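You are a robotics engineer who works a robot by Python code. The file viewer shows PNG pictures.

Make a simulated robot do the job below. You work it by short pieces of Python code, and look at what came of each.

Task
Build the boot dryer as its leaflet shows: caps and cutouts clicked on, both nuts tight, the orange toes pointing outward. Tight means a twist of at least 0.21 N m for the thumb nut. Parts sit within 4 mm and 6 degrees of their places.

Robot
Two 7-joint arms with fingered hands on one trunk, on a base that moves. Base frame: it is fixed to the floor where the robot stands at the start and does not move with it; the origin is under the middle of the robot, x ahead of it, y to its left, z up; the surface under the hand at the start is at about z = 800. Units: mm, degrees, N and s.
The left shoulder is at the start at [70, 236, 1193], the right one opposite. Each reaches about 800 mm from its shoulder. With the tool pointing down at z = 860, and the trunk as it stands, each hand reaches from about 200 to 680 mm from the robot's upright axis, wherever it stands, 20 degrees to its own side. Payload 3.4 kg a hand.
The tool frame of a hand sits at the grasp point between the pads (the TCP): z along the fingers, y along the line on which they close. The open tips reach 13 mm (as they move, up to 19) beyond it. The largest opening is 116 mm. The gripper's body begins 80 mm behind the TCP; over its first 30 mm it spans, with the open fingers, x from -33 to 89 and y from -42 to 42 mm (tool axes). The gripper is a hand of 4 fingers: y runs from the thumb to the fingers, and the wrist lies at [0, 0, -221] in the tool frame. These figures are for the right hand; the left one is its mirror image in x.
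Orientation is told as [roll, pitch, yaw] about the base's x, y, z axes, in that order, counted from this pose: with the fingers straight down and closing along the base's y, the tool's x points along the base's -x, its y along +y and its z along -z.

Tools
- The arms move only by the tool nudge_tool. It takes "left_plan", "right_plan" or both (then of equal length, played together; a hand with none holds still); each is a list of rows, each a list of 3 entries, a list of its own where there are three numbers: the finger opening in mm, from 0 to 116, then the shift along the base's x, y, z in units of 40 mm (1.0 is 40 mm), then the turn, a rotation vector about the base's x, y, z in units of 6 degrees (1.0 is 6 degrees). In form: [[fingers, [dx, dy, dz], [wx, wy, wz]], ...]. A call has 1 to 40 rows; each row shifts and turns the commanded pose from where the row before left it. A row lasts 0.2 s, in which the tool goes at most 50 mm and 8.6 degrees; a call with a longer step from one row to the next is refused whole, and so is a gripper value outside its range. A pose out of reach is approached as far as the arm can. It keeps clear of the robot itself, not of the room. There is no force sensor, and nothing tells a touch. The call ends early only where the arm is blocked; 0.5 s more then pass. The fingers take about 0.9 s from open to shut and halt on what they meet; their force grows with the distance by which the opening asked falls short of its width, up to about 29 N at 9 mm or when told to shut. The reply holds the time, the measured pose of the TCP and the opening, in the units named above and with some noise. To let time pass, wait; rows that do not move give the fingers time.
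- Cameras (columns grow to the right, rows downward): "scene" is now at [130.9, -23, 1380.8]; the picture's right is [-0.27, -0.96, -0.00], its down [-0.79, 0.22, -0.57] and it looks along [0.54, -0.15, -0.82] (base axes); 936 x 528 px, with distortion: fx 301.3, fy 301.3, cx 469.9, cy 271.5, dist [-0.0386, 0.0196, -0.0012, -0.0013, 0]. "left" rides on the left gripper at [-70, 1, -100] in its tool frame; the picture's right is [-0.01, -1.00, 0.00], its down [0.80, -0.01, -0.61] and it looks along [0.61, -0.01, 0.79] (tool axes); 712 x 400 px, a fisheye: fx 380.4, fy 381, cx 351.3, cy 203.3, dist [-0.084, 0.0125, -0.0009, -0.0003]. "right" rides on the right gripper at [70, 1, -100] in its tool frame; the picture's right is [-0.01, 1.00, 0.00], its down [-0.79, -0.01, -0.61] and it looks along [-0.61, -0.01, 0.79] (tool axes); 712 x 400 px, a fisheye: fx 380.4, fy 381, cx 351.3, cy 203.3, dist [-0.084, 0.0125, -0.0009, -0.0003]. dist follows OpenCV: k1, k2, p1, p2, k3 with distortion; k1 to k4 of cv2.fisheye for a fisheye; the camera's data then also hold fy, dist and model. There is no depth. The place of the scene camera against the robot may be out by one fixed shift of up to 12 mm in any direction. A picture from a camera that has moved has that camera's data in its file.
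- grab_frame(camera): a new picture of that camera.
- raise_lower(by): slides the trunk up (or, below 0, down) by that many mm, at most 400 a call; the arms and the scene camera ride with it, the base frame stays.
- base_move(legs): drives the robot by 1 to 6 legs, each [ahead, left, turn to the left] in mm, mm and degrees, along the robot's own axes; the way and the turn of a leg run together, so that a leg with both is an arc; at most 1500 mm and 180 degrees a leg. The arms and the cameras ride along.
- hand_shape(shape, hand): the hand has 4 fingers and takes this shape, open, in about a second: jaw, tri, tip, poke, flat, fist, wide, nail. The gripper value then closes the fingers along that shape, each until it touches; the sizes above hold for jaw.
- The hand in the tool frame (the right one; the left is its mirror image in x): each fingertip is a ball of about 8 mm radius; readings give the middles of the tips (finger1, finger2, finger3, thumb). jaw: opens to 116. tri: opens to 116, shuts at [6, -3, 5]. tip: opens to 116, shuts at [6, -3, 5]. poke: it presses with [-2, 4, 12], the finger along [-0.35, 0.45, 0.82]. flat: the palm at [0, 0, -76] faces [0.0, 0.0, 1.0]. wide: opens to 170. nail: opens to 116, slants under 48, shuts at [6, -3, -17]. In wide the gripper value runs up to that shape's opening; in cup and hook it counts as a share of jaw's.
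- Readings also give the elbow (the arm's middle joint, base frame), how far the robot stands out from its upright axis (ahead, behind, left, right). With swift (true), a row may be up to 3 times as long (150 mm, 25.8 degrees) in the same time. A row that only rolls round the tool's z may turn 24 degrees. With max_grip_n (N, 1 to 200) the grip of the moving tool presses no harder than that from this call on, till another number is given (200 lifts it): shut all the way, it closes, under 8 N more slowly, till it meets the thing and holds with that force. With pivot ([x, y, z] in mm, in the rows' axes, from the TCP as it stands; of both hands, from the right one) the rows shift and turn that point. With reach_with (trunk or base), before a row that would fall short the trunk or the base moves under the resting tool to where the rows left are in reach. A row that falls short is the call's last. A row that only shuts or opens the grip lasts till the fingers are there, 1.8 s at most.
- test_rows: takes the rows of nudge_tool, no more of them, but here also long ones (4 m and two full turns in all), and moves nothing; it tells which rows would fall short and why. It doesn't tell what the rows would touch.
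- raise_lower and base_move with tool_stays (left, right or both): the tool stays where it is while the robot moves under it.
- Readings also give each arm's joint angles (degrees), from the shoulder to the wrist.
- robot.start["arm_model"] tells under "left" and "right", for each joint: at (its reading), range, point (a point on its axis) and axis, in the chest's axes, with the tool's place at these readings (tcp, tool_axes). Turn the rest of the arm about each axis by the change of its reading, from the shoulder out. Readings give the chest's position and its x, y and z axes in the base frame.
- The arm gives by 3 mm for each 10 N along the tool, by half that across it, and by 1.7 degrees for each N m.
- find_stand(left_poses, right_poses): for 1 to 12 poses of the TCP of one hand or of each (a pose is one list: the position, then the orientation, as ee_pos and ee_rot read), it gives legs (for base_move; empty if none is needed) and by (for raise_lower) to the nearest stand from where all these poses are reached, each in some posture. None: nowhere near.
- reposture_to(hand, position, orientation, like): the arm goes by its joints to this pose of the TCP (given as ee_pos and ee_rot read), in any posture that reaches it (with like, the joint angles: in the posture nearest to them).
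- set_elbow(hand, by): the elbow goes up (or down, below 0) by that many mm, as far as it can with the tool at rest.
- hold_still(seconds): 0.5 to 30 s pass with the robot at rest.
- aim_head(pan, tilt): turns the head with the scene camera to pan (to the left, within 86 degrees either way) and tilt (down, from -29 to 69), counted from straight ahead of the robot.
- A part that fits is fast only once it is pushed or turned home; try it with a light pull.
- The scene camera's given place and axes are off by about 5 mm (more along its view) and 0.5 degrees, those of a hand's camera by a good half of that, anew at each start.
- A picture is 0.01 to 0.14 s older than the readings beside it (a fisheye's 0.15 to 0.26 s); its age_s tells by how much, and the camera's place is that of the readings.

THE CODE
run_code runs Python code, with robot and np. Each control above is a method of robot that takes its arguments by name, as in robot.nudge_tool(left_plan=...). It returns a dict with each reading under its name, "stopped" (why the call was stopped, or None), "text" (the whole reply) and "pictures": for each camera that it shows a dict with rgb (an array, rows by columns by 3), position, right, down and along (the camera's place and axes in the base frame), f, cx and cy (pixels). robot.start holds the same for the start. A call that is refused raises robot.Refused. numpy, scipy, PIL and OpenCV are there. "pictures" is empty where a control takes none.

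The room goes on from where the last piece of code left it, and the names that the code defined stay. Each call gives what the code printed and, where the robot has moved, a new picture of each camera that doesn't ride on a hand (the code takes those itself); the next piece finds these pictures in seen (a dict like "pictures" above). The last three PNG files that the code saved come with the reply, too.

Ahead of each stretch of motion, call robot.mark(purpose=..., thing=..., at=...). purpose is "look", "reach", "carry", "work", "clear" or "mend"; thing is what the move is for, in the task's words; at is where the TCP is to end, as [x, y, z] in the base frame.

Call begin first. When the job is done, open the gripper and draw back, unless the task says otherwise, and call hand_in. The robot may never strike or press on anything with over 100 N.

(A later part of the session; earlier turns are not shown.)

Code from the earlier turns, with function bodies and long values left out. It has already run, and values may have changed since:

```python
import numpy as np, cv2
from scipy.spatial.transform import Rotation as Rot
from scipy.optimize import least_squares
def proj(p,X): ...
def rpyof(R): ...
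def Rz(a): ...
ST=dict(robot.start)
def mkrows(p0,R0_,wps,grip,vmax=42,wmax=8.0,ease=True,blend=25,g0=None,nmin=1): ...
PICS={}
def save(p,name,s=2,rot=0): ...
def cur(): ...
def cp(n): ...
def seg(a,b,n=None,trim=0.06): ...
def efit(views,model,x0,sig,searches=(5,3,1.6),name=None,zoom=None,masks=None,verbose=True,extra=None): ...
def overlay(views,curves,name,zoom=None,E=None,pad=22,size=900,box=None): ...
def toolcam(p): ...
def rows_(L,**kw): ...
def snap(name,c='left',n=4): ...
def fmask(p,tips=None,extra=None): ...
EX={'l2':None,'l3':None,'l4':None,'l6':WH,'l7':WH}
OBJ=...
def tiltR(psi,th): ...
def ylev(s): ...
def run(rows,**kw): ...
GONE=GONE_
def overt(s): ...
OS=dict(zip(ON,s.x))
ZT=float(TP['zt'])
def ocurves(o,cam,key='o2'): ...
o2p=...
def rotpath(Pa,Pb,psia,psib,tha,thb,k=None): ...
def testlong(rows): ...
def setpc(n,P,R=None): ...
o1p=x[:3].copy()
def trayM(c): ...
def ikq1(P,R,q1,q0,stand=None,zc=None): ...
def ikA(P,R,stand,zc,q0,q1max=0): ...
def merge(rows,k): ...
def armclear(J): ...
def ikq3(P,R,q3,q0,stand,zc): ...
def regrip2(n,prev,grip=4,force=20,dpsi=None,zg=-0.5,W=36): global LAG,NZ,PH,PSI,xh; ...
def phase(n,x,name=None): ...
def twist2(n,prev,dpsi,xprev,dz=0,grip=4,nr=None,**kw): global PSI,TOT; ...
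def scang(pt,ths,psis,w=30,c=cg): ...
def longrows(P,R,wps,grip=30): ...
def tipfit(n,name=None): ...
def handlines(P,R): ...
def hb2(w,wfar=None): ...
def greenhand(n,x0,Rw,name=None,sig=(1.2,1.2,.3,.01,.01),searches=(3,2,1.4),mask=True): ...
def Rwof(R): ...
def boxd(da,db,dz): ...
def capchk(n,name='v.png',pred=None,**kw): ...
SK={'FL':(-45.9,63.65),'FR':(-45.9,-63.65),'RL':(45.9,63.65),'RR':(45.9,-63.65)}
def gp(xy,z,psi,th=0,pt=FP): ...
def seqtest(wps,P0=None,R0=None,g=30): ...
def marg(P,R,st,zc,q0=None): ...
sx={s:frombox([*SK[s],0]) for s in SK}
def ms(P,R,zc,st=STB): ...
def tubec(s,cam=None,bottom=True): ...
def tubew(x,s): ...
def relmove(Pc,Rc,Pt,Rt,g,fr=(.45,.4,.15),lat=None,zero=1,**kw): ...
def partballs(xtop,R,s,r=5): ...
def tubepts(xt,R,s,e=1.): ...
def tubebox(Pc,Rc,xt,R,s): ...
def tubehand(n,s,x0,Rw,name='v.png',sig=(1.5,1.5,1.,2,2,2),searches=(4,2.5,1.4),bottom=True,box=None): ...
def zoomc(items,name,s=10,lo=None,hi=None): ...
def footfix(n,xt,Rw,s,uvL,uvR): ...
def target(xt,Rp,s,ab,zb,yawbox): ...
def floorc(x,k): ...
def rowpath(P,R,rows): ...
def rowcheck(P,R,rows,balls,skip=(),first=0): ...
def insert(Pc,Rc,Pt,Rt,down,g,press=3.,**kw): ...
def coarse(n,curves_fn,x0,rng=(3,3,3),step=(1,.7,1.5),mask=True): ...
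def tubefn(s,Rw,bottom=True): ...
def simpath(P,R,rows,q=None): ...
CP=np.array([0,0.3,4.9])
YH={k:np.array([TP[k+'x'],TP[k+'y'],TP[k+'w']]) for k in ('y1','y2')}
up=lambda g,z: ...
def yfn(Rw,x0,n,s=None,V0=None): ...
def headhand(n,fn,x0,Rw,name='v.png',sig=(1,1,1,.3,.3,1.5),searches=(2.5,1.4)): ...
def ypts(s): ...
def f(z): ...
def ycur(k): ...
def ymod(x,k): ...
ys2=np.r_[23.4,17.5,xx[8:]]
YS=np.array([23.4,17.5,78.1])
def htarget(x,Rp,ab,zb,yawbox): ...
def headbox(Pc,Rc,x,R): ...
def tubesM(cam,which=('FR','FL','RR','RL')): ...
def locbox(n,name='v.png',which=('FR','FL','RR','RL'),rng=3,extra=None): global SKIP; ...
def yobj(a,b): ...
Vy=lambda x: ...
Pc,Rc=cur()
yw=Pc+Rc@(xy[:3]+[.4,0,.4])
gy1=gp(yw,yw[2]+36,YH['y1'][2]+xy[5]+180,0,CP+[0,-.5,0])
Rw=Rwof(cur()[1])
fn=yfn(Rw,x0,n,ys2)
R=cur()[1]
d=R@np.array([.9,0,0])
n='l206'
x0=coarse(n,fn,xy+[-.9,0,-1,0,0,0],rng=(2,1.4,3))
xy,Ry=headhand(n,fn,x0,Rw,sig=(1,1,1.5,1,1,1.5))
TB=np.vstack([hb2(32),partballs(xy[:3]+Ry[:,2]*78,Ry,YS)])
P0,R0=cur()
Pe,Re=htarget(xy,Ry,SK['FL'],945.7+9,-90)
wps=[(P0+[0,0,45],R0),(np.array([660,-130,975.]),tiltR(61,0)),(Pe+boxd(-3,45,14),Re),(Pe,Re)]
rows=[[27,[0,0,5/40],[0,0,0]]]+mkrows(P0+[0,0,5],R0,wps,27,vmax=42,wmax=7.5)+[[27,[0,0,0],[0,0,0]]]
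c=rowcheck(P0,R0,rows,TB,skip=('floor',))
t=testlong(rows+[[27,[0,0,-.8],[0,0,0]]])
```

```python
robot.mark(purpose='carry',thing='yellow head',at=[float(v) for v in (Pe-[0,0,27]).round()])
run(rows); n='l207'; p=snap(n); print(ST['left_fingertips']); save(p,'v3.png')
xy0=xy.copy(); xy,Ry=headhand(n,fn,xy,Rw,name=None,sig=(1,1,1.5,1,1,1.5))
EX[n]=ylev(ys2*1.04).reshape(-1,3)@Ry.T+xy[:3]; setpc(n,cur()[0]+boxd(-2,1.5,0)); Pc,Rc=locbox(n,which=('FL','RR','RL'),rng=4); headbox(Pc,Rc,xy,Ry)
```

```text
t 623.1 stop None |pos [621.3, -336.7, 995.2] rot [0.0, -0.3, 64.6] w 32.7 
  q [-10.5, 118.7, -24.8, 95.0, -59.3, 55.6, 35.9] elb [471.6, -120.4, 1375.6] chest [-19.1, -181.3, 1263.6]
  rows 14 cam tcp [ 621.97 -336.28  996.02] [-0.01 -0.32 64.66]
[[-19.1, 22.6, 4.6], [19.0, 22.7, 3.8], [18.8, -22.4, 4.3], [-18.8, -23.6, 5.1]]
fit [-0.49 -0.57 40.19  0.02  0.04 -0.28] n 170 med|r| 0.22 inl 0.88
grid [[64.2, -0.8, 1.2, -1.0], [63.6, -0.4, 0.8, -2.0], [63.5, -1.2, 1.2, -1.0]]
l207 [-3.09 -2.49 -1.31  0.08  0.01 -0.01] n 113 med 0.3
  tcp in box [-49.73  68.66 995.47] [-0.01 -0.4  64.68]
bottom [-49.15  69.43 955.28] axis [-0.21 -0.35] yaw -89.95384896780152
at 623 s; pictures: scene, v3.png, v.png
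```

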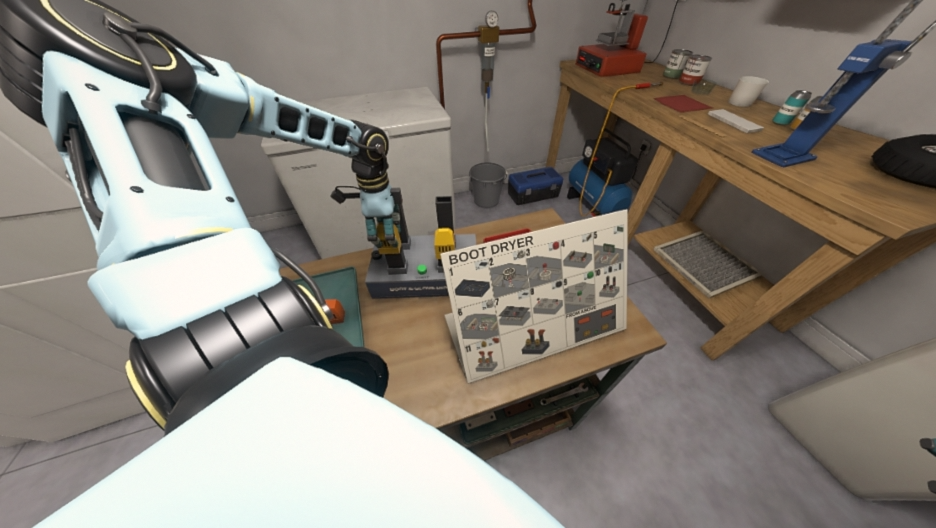

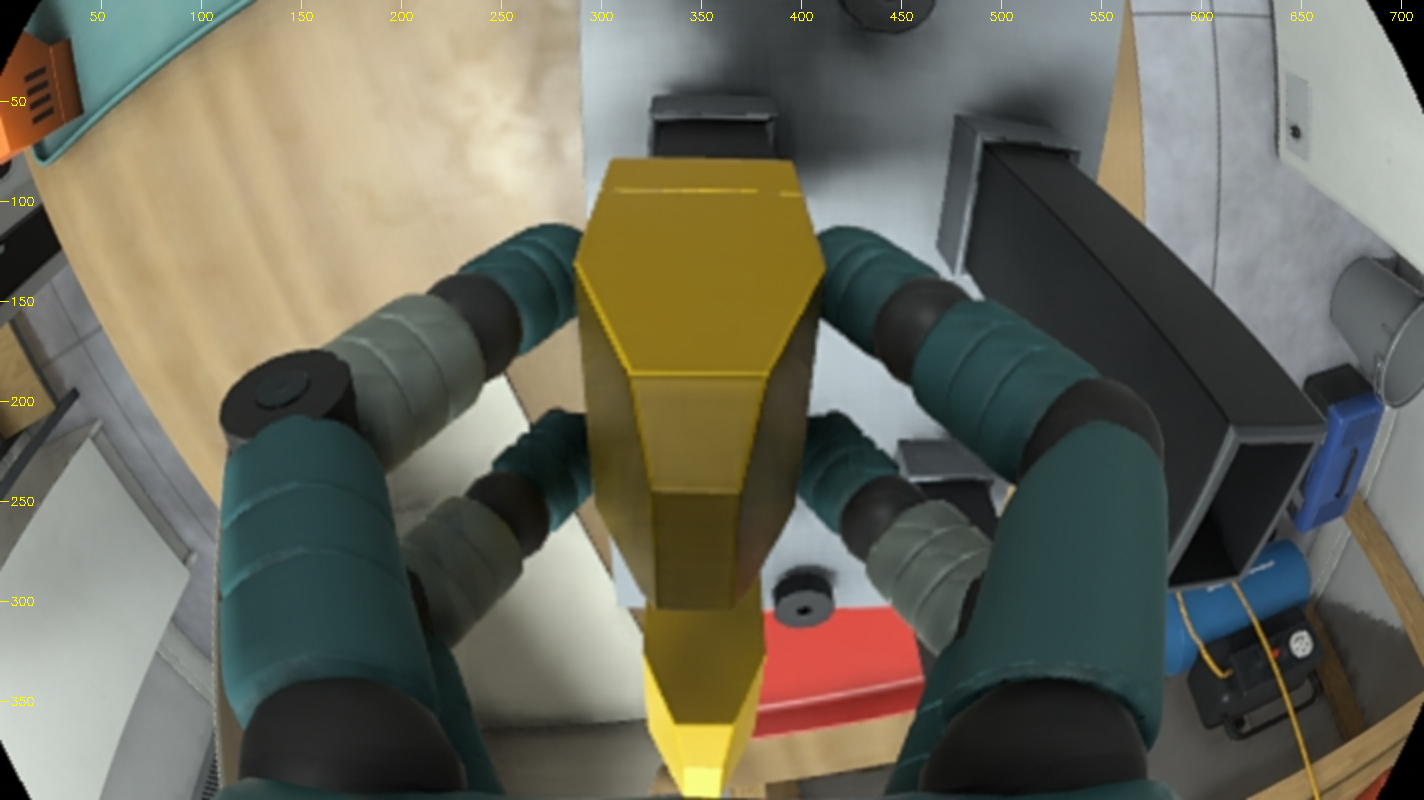

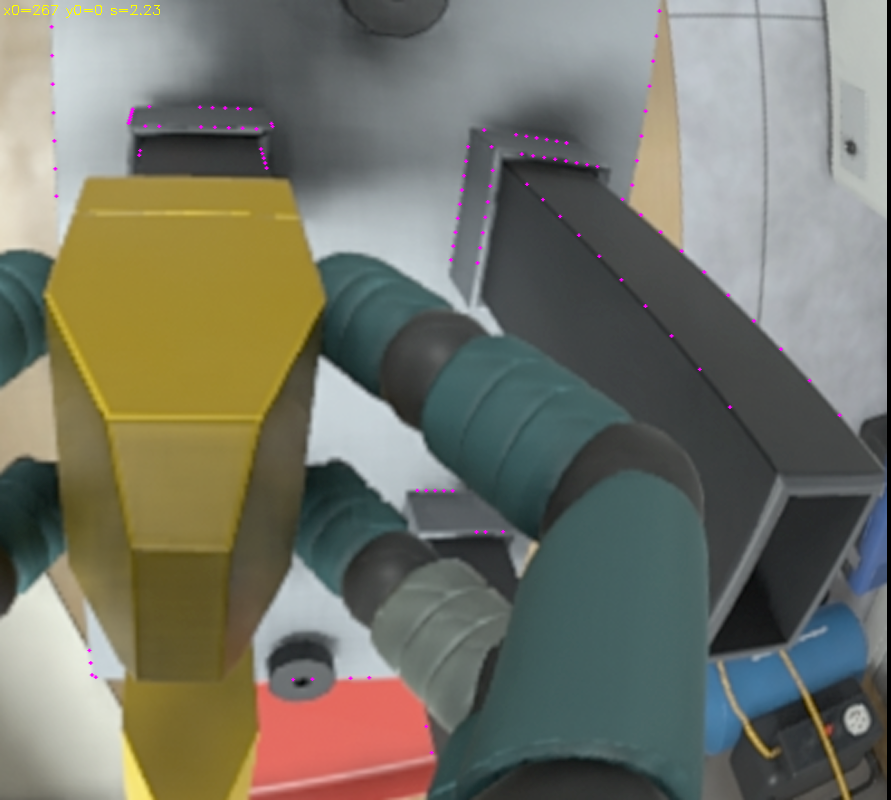

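```python
Pt,Rt=htarget(xy,Ry,(-46.0,63.5),950.5,-90)
insert(Pc,Rc,Pt,Rt,950.5-927.6,27,press=3.)
n='l208'; p=snap(n); print(ST['left_fingertips']); x4,R4=headhand(n,fn,xy,Rw,name=None,sig=(1,1,1.5,1,1,1.5))
EX[n]=ylev(ys2*1.04).reshape(-1,3)@R4.T+x4[:3]; setpc(n,Pt-[0,0,23]); Pc,Rc=locbox(n,which=('RR','RL')); headbox(Pc,Rc,x4,R4); print('commanded z',Pt[2]-25.9)
```

```text
d [ 0.51 -6.55 -4.78] w [-0.22  0.34 -0.05]
t 625.0 stop None |pos [620.7, -345.1, 967.6] rot [0.0, 0.2, 64.6] w 32.7 
  q [-18.1, 115.2, -19.1, 92.4, -61.8, 53.7, 37.2] elb [481.5, -132.1, 1356.9] chest [-20.8, -179.3, 1263.6]
  cam tcp [ 622.07 -343.97  966.84] [ 0.01  0.1  64.72]
[[-18.9, 22.1, 3.5], [19.0, 22.7, 3.8], [18.8, -22.4, 4.3], [-18.8, -23.6, 5.1]]
fit [-1.4  -0.54 39.58 -0.13  0.66 -0.38] n 181 med|r| 0.3 inl 0.77
grid [[71.9, 0.6, -2.2, 0.0], [69.8, 1.0, -2.6, -1.0], [69.7, 0.2, -2.2, 0.0]]
l208 [-2.5  -1.15 -1.64  0.01 -0.04  0.03] n 120 med 0.27
  tcp in box [-45.81  60.78 967.44] [ 0.02  0.09 64.67]
bottom [-45.29  62.12 927.85] axis [-0.03 -0.47] yaw -90.05750993474105
commanded z 964.7884597162583
at 625 s; pictures: scene, v.png
```

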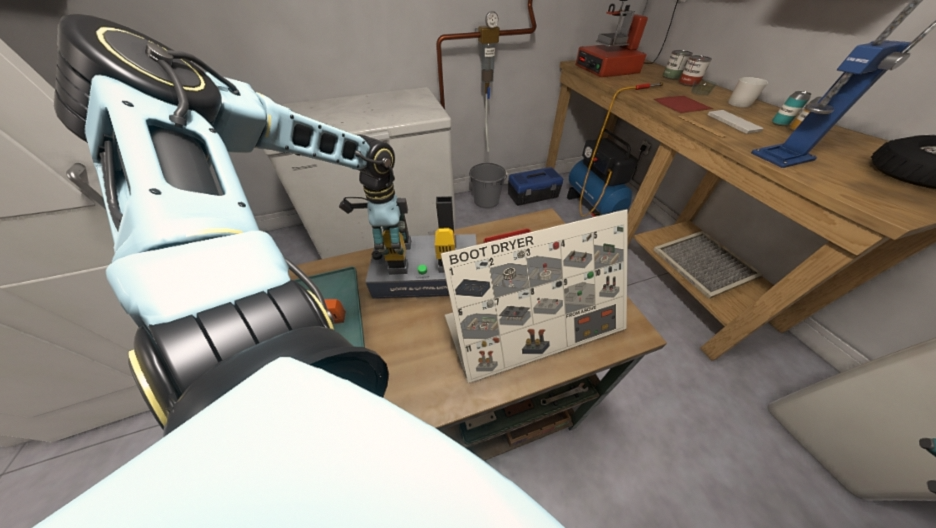

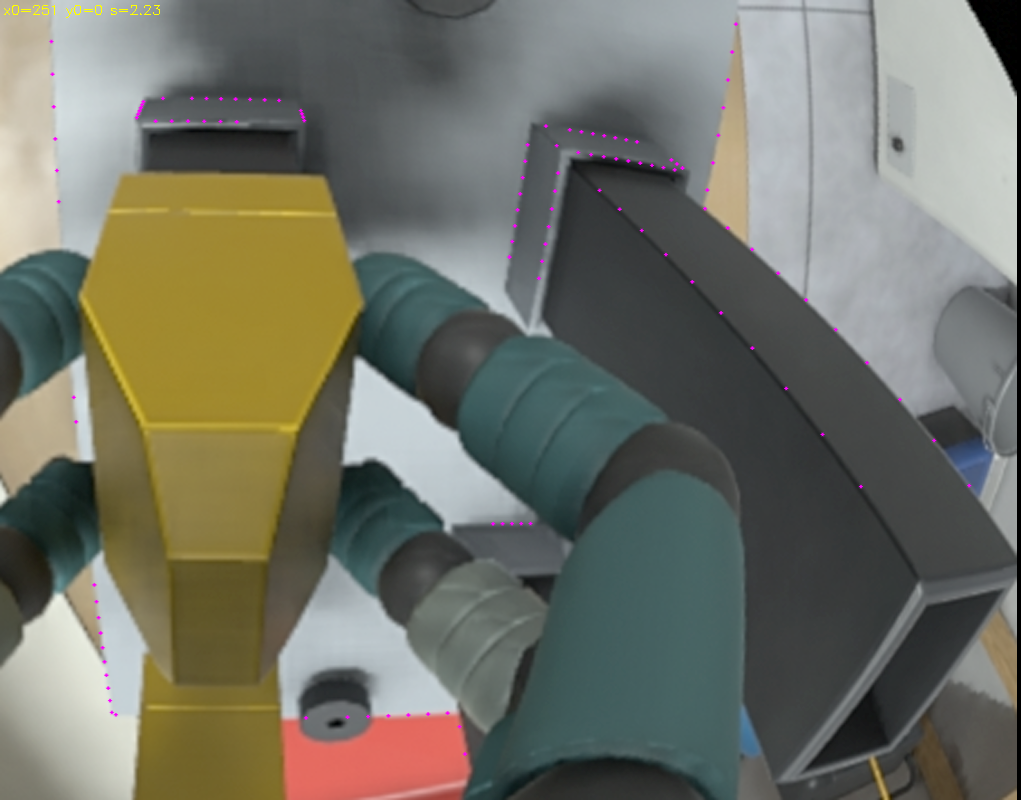

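```python
robot.mark(purpose='clear',thing='yellow head',at=[630,-320,1015])
rows_([(27,boxd(-.3,1.3,2.6),[0,0,0],1)]); rows_([(52,[0,0,0],[0,0,0],3)],max_grip_n=200); print(ST['left_fingertips'])
OBJ['YFL']=yobj(-45.9,63.65)
n='l209'; p=snap(n); save(p,'v.png'); Pc=Pc+boxd(-.3,1.3,0)
P0,R0=cur(); print(o2p,o1p)
go2=gp(o2p,ZT-2+32,o2p[2]-180,0,CP); fo=gp(sx['RL'],1025.7-18+32,-115.65,0,CP)
wps=[(P0+boxd(0,4,30),R0),(P0+boxd(0,50,52),R0)]+rotpath(P0+boxd(0,50,52),go2[0]+[0,0,75],64.6,o2p[2]-180,0,0)+[up(go2,52),go2,up(go2,100),(fo[0]+boxd(-10,70,35),fo[1]),up(fo,27),up(fo,-3),up(fo,55)]
print([w[0].round() for w in wps]); print(seqtest(wps))
```

```text
t 625.6 stop None |pos [621.2, -344.9, 967.7] rot [0.0, 0.2, 64.6] w 32.7 
  q [-17.4, 115.3, -19.7, 92.6, -61.7, 53.6, 37.0] elb [480.9, -129.2, 1359.2] chest [-19.1, -181.1, 1263.7]
  cam tcp [ 621.78 -343.42  967.  ] [ 0.02  0.15 64.68]
t 627.1 stop None |pos [620.0, -344.4, 966.1] rot [0.1, 0.3, 64.6] w 52.3 
  q [-17.3, 115.2, -19.9, 92.7, -61.7, 53.5, 36.9] elb [481.6, -128.4, 1359.8] chest [-18.9, -181.6, 1263.7]
  cam tcp [ 622.18 -343.17  966.48] [ 0.16  0.22 64.75]
[[-19.3, 33.6, 5.5], [19.0, 33.9, 3.9], [19.1, -34.1, 3.2], [-19.0, -33.9, 4.0]]
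[ 603.88 -149.16   70.6 ] [ 338.29 -131.27   69.95]
[array([ 624., -340.,  996.]), array([ 644., -298., 1018.]), array([ 636., -268.,  998.]), array([ 628., -238.,  978.]), array([ 620., -209.,  957.]), array([ 612., -179.,  937.]), array([ 604., -149.,  917.]), array([ 604., -149.,  894.]), array([ 604., -149.,  842.]), array([ 604., -149.,  942.]), array([ 725., -311., 1080.]), array([ 704., -378., 1072.]), array([ 704., -378., 1042.]), array([ 704., -378., 1100.])]
every row is in reach
at 627 s; pictures: scene, v.png
```

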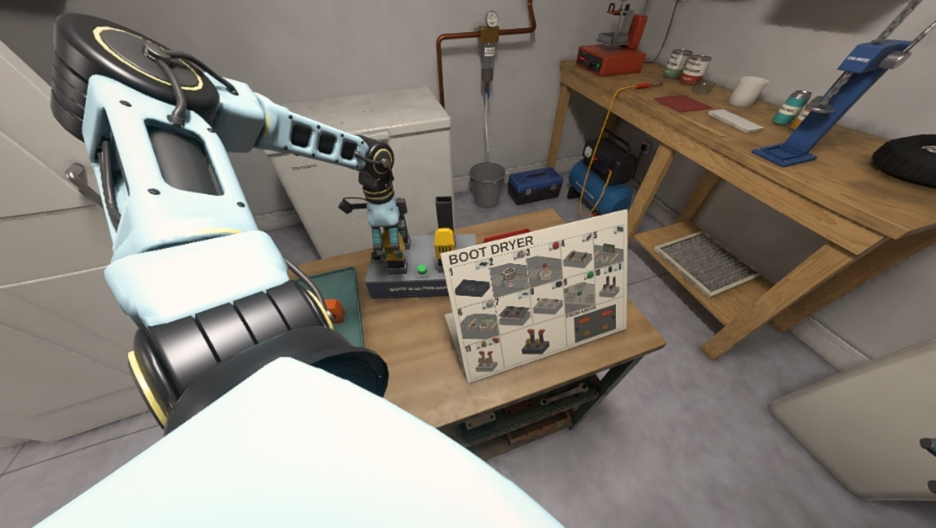

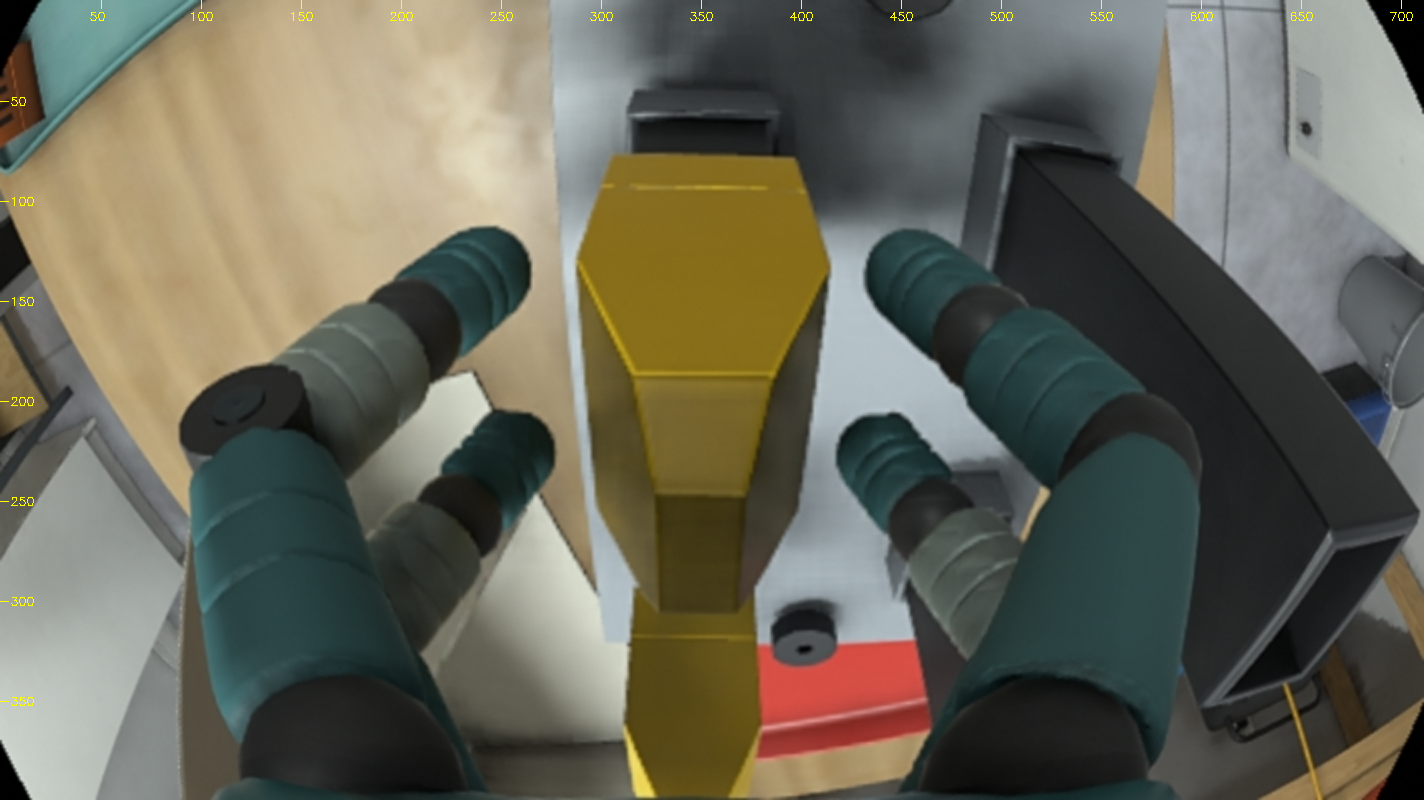

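```python
robot.mark(purpose='reach',thing='orange head',at=[float(v) for v in go2[0].round()])
pa=P0+boxd(0,48,54)
wps=[(P0+boxd(0,4,32),R0),(pa,tiltR(58,0))]+rotpath(pa,go2[0]+[0,0,58],58,o2p[2]-180,0,0)+[up(go2,50)]
rows=[[52,[0,0,10/40],[0,0,0]]]+mkrows(P0+[0,0,10],R0,wps,52,vmax=40,wmax=8.4,blend=16)+[[52,[0,0,0],[0,0,0]]]
for r_ in rows[10:]: r_[0]=49.
c=rowcheck(Pc,Rc,rows,hb2(51)); print(c); t=testlong(rows+[[49,[0,0,-1.2],[0,0,0]]]); print(len(rows),t)
if 'fall short' not in t and min(v for k,v in c)>4:
    run(rows); n='l210'; p=snap(n); Pc,Rc=cur(); save(p,'v3.png')
    D=overt(OS); q=cp(n); overlay([q],[ocurves(o2p,q['position'])],'v.png')
```

```text
[('YFL', 7.5), ('YFL', 7.8), ('YFL', 13.7), ('YFL', 13.7), ('YFL', 6.3), ('YFL', 1.5), ('YFL', 1.5), ('YFL', 3.5), ('YFL', 6.3), ('YFL', 12.3), ('YFL', 20.6), ('YFL', 28.4), ('YFL', 28.7), ('YFL', 31.8), ('YFL', 37.8), ('YFL', 45.6), ('YFL', 55.5), ('box', 58.8), ('o2', 54.4), ('o2', 47.4), ('o2', 42.5), ('o2', 38.1), ('o2', 32.1), ('o2', 27.2), ('o2', 19.5), ('o2', 19.5)]
26 every row is in reach
left fingertips at the last pose, as now bent (base frame): [[629.0, -180.0, 840.0], [641.0, -144.0, 841.0], [577.0, -121.0, 840.0], [564.0, -157.0, 841.0]]
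at 627 s; pictures: scene
```

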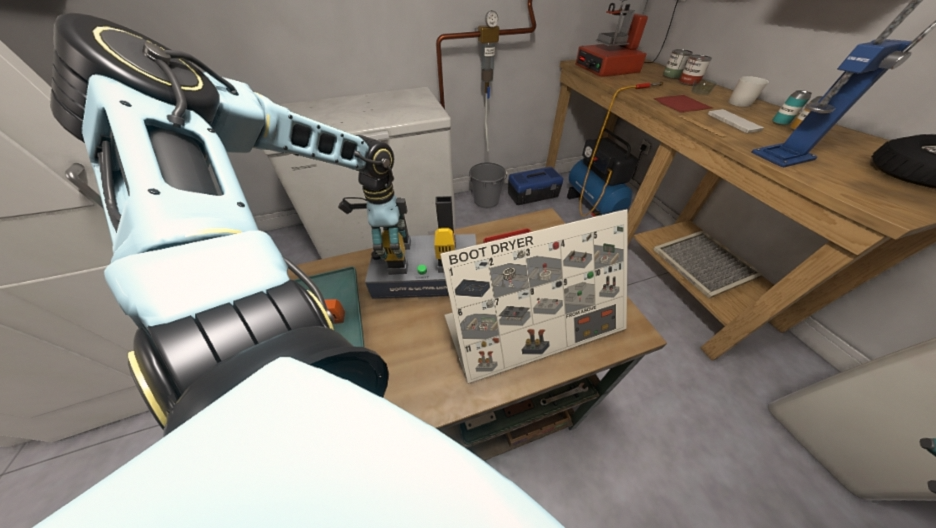

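```python
pa=P0+boxd(-6,88,62)
wps=[(P0+boxd(0,4,36),R0),(pa,tiltR(50,0))]+rotpath(pa,go2[0]+[0,0,60],50,o2p[2]-180,0,0)+[up(go2,50)]
rows=[[52,[0,0,10/40],[0,0,0]]]+mkrows(P0+[0,0,10],R0,wps,52,vmax=40,wmax=8.4,blend=16)+[[52,[0,0,0],[0,0,0]]]
for r_ in rows[10:]: r_[0]=49.
c=rowcheck(Pc,Rc,rows,hb2(51)); print(c); t=testlong(rows+[[49,[0,0,-1.2],[0,0,0]]]); print(len(rows),t)
if 'fall short' not in t and min(v for k,v in c)>6:
    run(rows); n='l210'; p=snap(n); Pc,Rc=cur(); save(p,'v3.png')
    D=overt(OS); q=cp(n); overlay([q],[ocurves(o2p,q['position'])],'v.png')
```

```text
[('YFL', 7.5), ('YFL', 7.8), ('YFL', 13.1), ('YFL', 13.7), ('YFL', 29.8), ('YFL', 35.5), ('YFL', 34.5), ('YFL', 34.5), ('YFL', 35.5), ('YFL', 38.4), ('YFL', 43.2), ('YFL', 49.9), ('YFL', 50.9), ('YFL', 51.5), ('YFL', 54.9), ('YFL', 60.3), ('box', 66.9), ('o2', 65.6), ('o2', 57.7), ('o2', 51.5), ('o2', 46.0), ('o2', 40.2), ('o2', 34.1), ('o2', 28.5), ('o2', 19.5), ('o2', 19.5)]
26 every row is in reach
left fingertips at the last pose, as now bent (base frame): [[629.0, -179.0, 841.0], [642.0, -143.0, 841.0], [577.0, -120.0, 841.0], [565.0, -156.0, 841.0]]
t 632.7 stop None |pos [604.3, -149.1, 894.6] rot [-0.2, -0.3, -109.6] w 48.6 
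  q [34.1, 117.2, -87.7, 102.8, -69.7, 38.8, -153.6] elb [445.9, -22.9, 1346.3] chest [-18.9, -180.7, 1263.7]
  rows 26 cam tcp [ 603.04 -147.75  894.75] [  -0.25   -0.31 -109.52]
at 633 s; pictures: scene, v3.png, v.png
```

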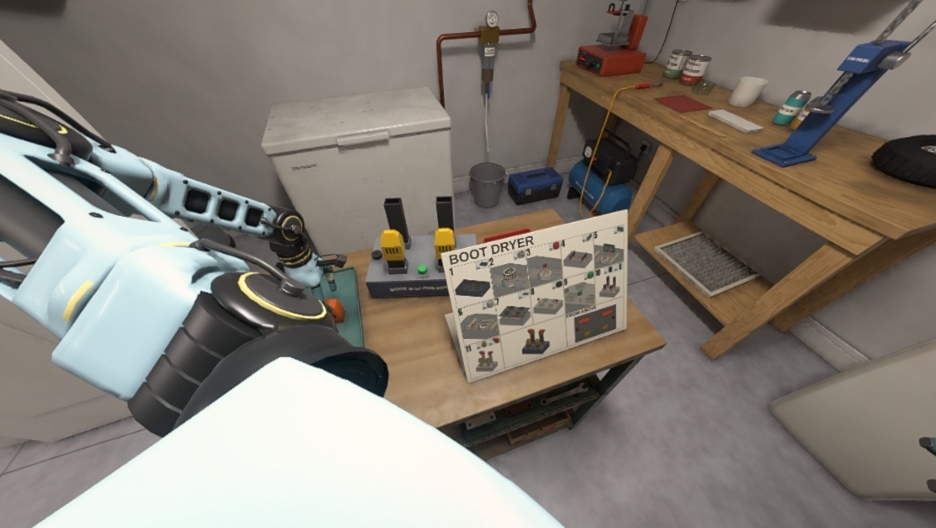

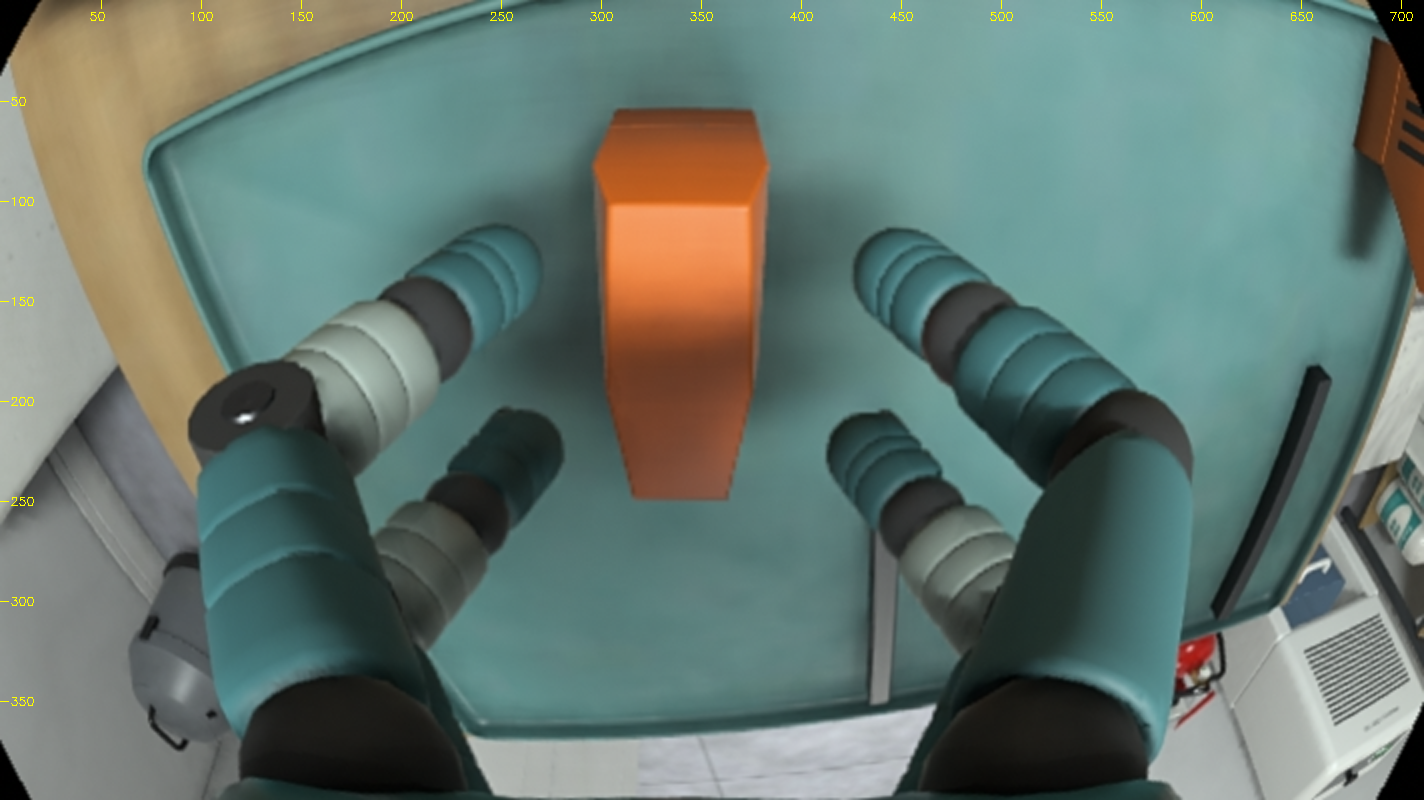

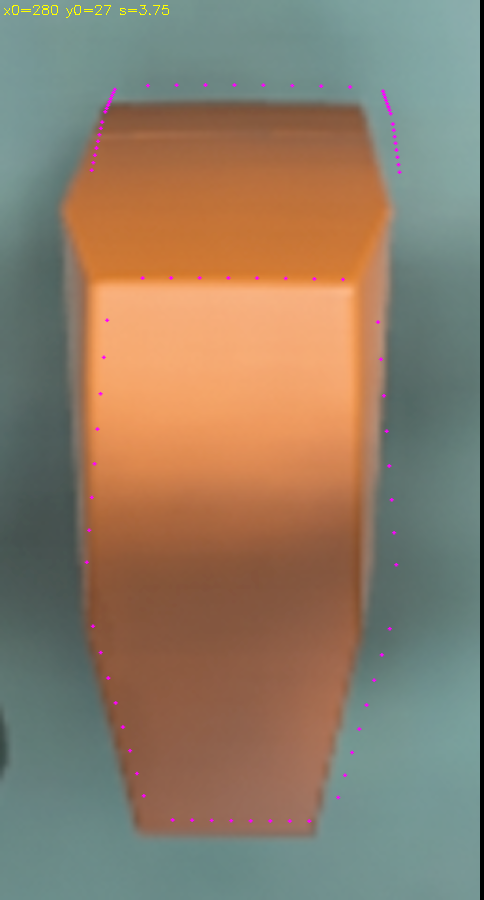

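```python
def opts(s):
    "xm, ym, zm, xh, yh, xk, yk, xt, yt, H"
    L=[(-23.4,17.5,0),(s[0],s[1],s[2]),(s[3],s[4],s[9]),(s[5],s[6],s[9]),(s[7],s[8],s[9])]
    return np.array([[[x,g*y,z] for g in (-1,1)] for x,y,z in L])
def ocur(V):
    C=[seg(V[0,0],V[0,1],n=14,trim=.1),seg(V[2,0],V[2,1],n=12,trim=.12),seg(V[4,0],V[4,1],n=12,trim=.12)]
    for g in (0,1): C+=[seg(V[i,g],V[i+1,g],n=12,trim=.1) for i in range(4)]
    return C
uv=np.array([(105,104),(361,106),(62,210),(392,212),(92,283),(356,287),(88,632),(362,634),(136,833),(316,835)],float); uv=(uv+.5)/3.75-.5+[280,27]
q=toolcam(PICS['l210']); Rw=Rc.T@Rz(o2p[2]); print((np.r_[o2p[:2],ZT-2]-Pc)@Rc)
s0=np.array([-23.4,17.5,46,-18.6,12.8,18.7,16.5,52.5,11.1,61]); sg=np.array([.3,.3,5,2,2,4,3,3,2,.7])
def f(z):
    V=opts(s0+z[4:]*sg).reshape(-1,3)@(Rw@Rz(z[3])).T+z[:3]; U=proj(q,V)
    if U[0,0]>U[1,0]: U=U.reshape(-1,2,2)[:,::-1].reshape(-1,2)
    return np.r_[(U-uv).ravel()/.4,z[4:]]
s=least_squares(f,np.r_[1,2,89,0,np.zeros(10)]); so=s0+s.x[4:]*sg; print(s.x[:4],so,np.round(s.fun[:20]*.4,1))
def ofn(Rw,so): return lambda x:ocur(opts(so)@(Rw@Rot.from_rotvec(x[3:6],degrees=True).as_matrix()).T+x[:3])
xo,Ro=headhand('l210',ofn(Rw,so),np.r_[s.x[:3],0,0,s.x[3]],Rw,sig=(1,1,1.5,.1,.1,1.5)); Rw210=Rw.copy(); xo210=xo.copy()
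```

```text
[-0.57  1.64 89.86]
[ 2.66  3.53 90.8   0.01] [-23.41  17.54  46.66 -20.29  12.92  21.74  15.46  53.08  11.39  60.88] [ 0.5  0.1  0.5 -0.1  0.   0.1 -0.  -0.1 -0.2  0.4 -0.2 -0.4 -0.1 -0.  -0.1  0.  -0.   0.  -0.  -0. ]
fit [ 2.24  3.67 90.14  0.    0.09  0.02] n 131 med|r| 0.17 inl 0.89
at 633 s; pictures: v.png
```

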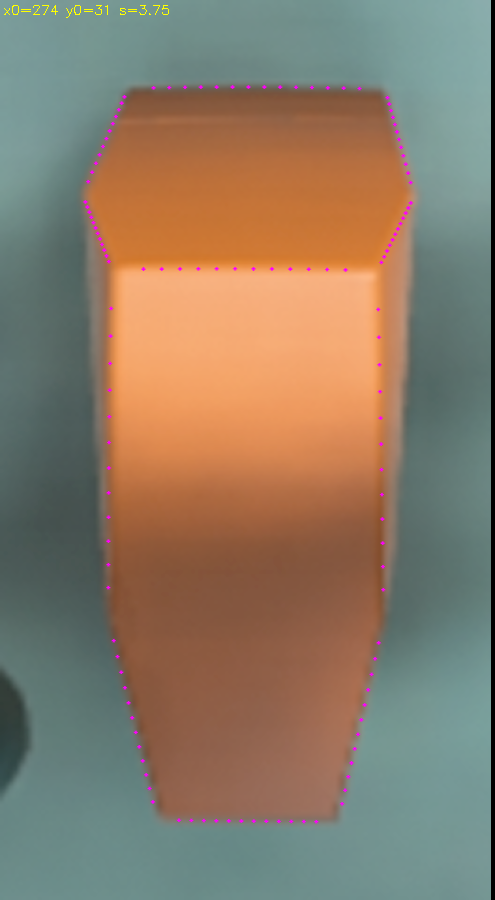

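```python
ow=Pc+Rc@(xo[:3]+[.2,0,.3]); go2=gp(ow,ow[2]+34,o2p[2]+xo[5]-180,0,CP+[0,-.6,0])
relmove(Pc,Rc,go2[0],go2[1],49,fr=(.17,.35,.33,.15),lat=(.7,.3,0,0))
n='l211'; p=snap(n); Rw=Rwof(cur()[1]); fn=ofn(Rw,so); x0=coarse(n,fn,[0,-.3,38.9,0,0,0]); xo,Ro=headhand(n,fn,x0,Rw,sig=(1,1,1.5,.1,.1,1.5),name=None); print(ST['left_fingertips'])
vs=[toolcam(PICS[k]) for k in ('l210','l211')]; ms_=[cv2.erode(fmask(PICS[k]),np.ones((3,3),np.uint8)) for k in ('l210','l211')]; Rws=[Rw210,Rw]
xx=efit(vs,lambda x,k:ocur(opts(x[8:])@(Rws[k]@Rz(x[4*k+3])).T+x[4*k:4*k+3]),np.r_[xo210[[0,1,2,5]],xo[[0,1,2,5]],so],[1.5,1.5,2,1.5]*2+[.2,.2,2,1,1,2,1,1.5,1,.7],searches=(2.5,1.4),masks=ms_,name='v.png')
so=xx[8:].copy(); xo=np.r_[xx[4:7],0,0,xx[7]]
```

```text
d [  4.03   0.65 -51.57] w [ 0.21 -0.33  0.14]
t 633.9 stop None |pos [606.8, -148.3, 841.7] rot [0.3, 0.1, -109.5] w 48.6 
  q [32.0, 108.5, -91.0, 96.3, -71.5, 32.8, -152.0] elb [466.2, -37.8, 1312.9] chest [-18.9, -180.8, 1263.7]
  cam tcp [ 605.69 -147.73  843.04] [   0.32    0.19 -109.44]
coarse [[72.1, 0.5, -0.5, 0.0], [70.4, 1.0, -0.5, 0.8], [69.7, 0.0, -0.5, -0.8]]
fit [ 1.07 -0.46 38.8  -0.32 -0.71  0.25] n 133 med|r| 0.26 inl 0.93
[[-19.1, 32.4, 3.9], [18.4, 32.0, 5.7], [18.8, -33.0, 4.7], [-18.8, -31.8, 3.9]]
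fit [  2.45   3.71  91.02   0.04   1.04  -0.63  39.24  -0.04 -21.9   18.07  44.04 -20.08  12.91  21.9   15.74  54.21  11.11  60.58] n 257 med|r| 0.17 inl 0.93
at 634 s; pictures: scene, v.png
```

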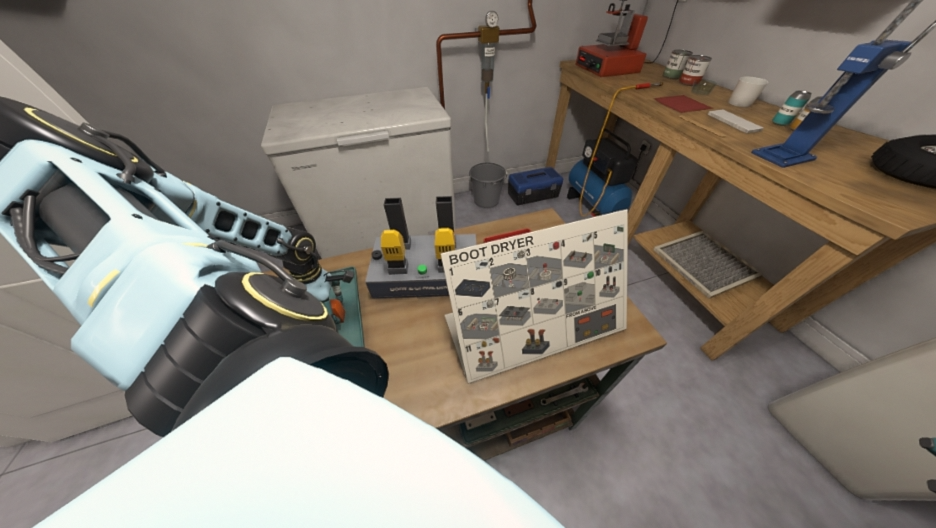

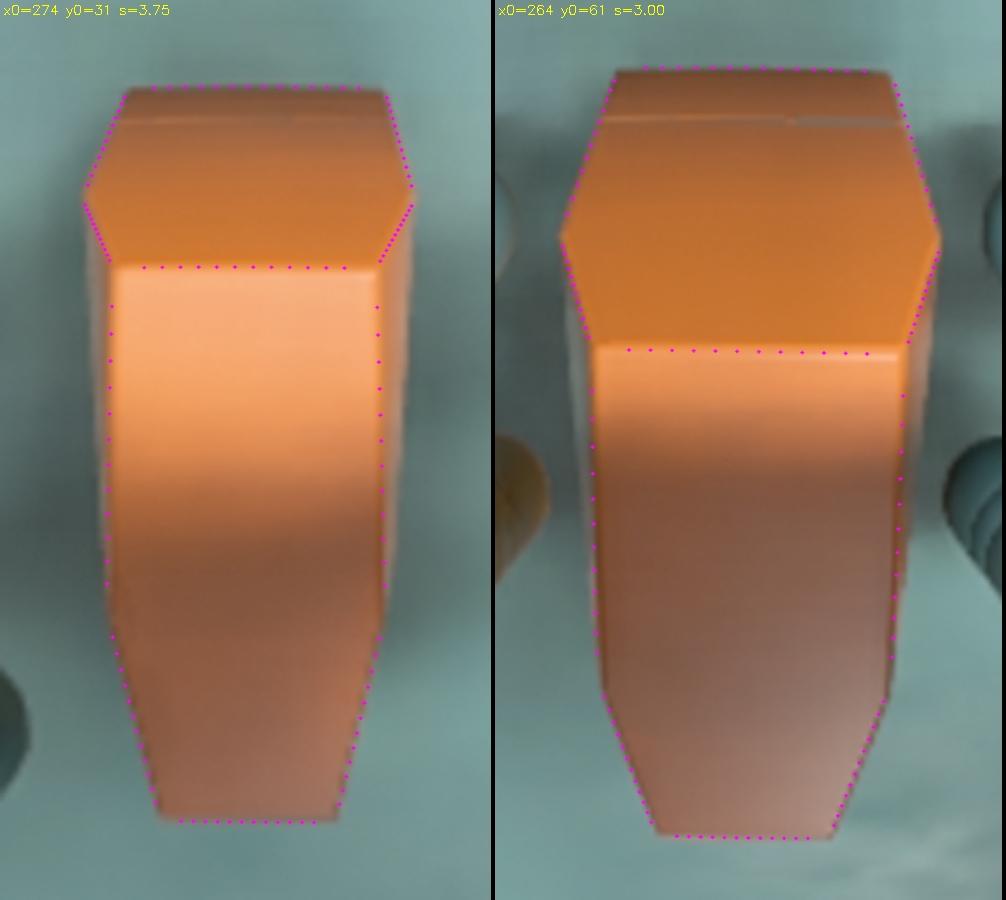

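```python
R=cur()[1]; d=R@np.array([1.5,0,0]); d[2]=0
rows_([(40,d,[0,0,0],1),(27,[0,0,0],[0,0,0],1),(27,[0,0,0],[0,0,0],3)],max_grip_n=10)
n='l212'; p=snap(n); fn=ofn(Rw,so); x0=coarse(n,fn,xo+[-1.5,0,-.5,0,0,0],rng=(2,1.4,3)); xo,Ro=headhand(n,fn,x0,Rw,sig=(1,1,1.5,1,1,1.5)); print(ST['left_fingertips'])
GONE.add('o2'); OBJ.pop('o2',None)
def oballs(x,R): return np.vstack([partballs(x[:3]+R[:,2]*61,R,np.array([23.4,17.7,61])),partballs(x[:3]+R@[38,0,61],R,np.array([18,14,30]))])
TB=np.vstack([hb2(32),oballs(xo,Ro)])
P0,R0=cur()
Pe,Re=htarget(xo,Ro,SK['RL'],1025.7+9,90); print(rpyof(Re))
wps=[(P0+[0,0,70],R0),(np.array([680,-215,1020.]),tiltR(-112,0)),(Pe+boxd(0,52,14),Re),(Pe,Re)]
rows=[[27,[0,0,5/40],[0,0,0]]]+mkrows(P0+[0,0,5],R0,wps,27,vmax=42,wmax=7.5)+[[27,[0,0,0],[0,0,0]]]
c=rowcheck(P0,R0,rows,TB,skip=('floor',)); print(Pe,c); t=testlong(rows+[[27,[0,0,-.8],[0,0,0]]]); print(len(rows),t)
```

```text
t 635.5 stop None |pos [607.3, -148.3, 841.8] rot [0.4, 0.1, -109.4] w 33.9 
  q [32.0, 108.5, -91.1, 96.2, -71.3, 32.8, -152.3] elb [466.2, -37.8, 1312.9] chest [-18.9, -180.8, 1263.7]
  cam tcp [ 606.62 -146.28  842.84] [   0.35    0.11 -109.47]
coarse [[52.1, 0.0, 0.7, -1.5], [51.9, 0.5, 0.7, -1.5], [51.9, -0.5, 0.7, -2.2]]
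fit [-0.47 -0.28 37.    0.22  0.3  -0.87] n 96 med|r| 0.27 inl 0.73
[[-19.0, 22.6, 3.3], [19.2, 24.5, 4.5], [18.7, -22.7, 3.4], [-19.1, -22.3, 3.8]]
[   0.55    0.48 -114.78]
[ 704.45 -378.08 1071.71] [('rim', 35.8), ('rim', 36.3), ('rim', 46.3), ('box', 64.3), ('box', 64.9), ('box', 78.7), ('YFL', 79.6), ('YFL', 60.2), ('TRL', 33.9), ('TRL', 21.4), ('TRL', 11.0), ('TRL', 6.7), ('TRL', 6.7)]
13 every row is in reach
left fingertips at the last pose, as now bent (base frame): [[718.0, -406.0, 1035.0], [735.0, -372.0, 1035.0], [693.0, -353.0, 1035.0], [677.0, -387.0, 1035.0]]
at 636 s; pictures: scene, v.png
```

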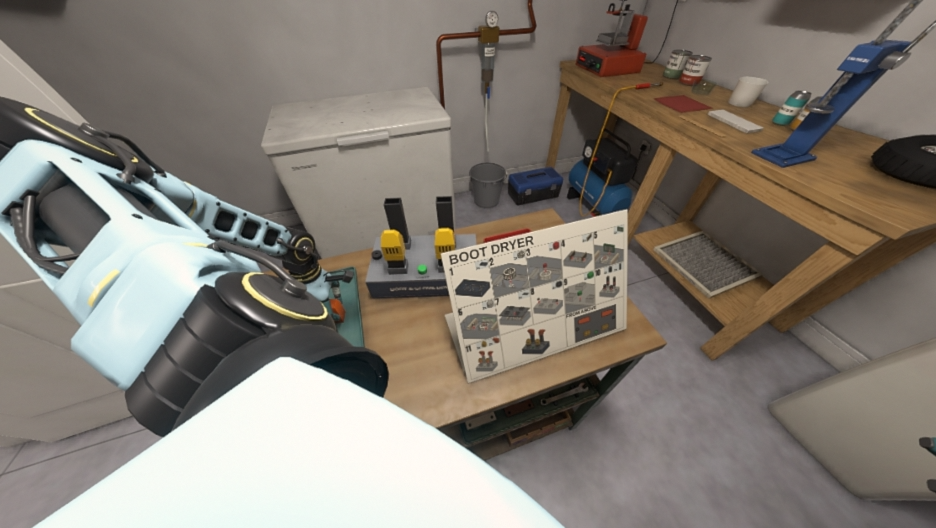

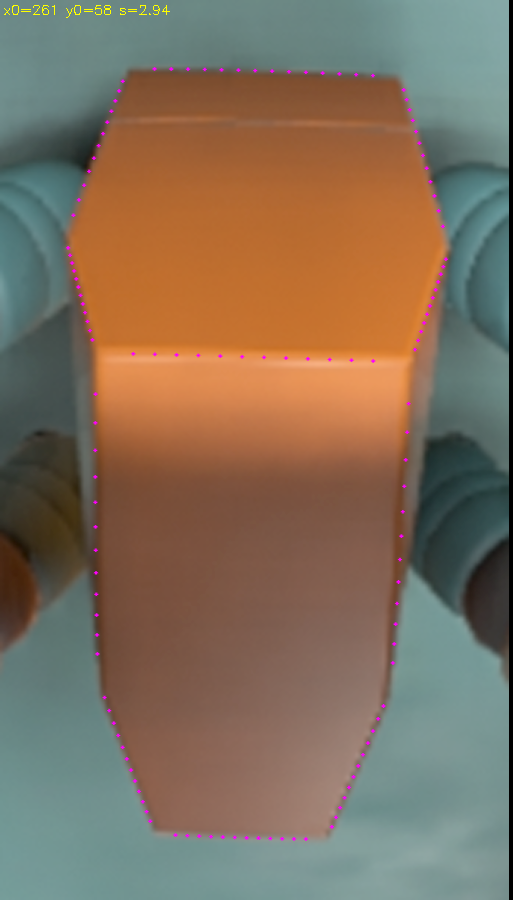

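```python
robot.mark(purpose='carry',thing='orange head',at=[float(v) for v in (Pe-[0,0,27]).round()])
run(rows); n='l213'; p=snap(n); print(ST['left_fingertips']); save(p,'v3.png')
xo0=xo.copy(); xo,Ro=headhand(n,fn,xo,Rw,name='v2.png',sig=(1,1,1.5,1,1,1.5))
EX[n]=opts(so).reshape(-1,3)*1.04@Ro.T+xo[:3]; setpc(n,cur()[0]+boxd(-2,1.5,0)); Pc,Rc=locbox(n,which=('RL',),rng=4); headbox(Pc,Rc,xo,Ro)
```

```text
t 638.5 stop None |pos [707.2, -379.2, 1071.2] rot [0.4, 0.5, -114.5] w 33.6 
  q [52.2, 71.2, -28.9, 62.1, -113.2, 105.4, -153.4] elb [496.6, -164.9, 1222.6] chest [-17.7, -180.7, 1265.3]
  rows 13 cam tcp [ 705.59 -378.73 1071.19] [   0.47    0.48 -114.58]
[[-19.0, 22.6, 3.3], [18.4, 22.9, 4.6], [18.7, -22.7, 3.4], [-19.1, -22.3, 3.8]]
fit [-0.63 -0.2  36.97  0.09  0.46 -0.89] n 94 med|r| 0.28 inl 0.84
grid [[45.7, -0.8, 2.0, -1.0], [45.7, -0.8, 2.0, 0.0], [45.6, -1.2, 2.4, -2.0]]
l213 [1.95 2.38 2.6  0.02 0.09 0.09] n 103 med 0.17
  tcp in box [  44.9    67.09 1070.56] [   0.35    0.45 -114.61]
bottom [  44.93   66.76 1033.58] axis [0.07 0.19] yaw 90.14992497233412
at 638 s; pictures: scene, v3.png, v2.png, v.png
```

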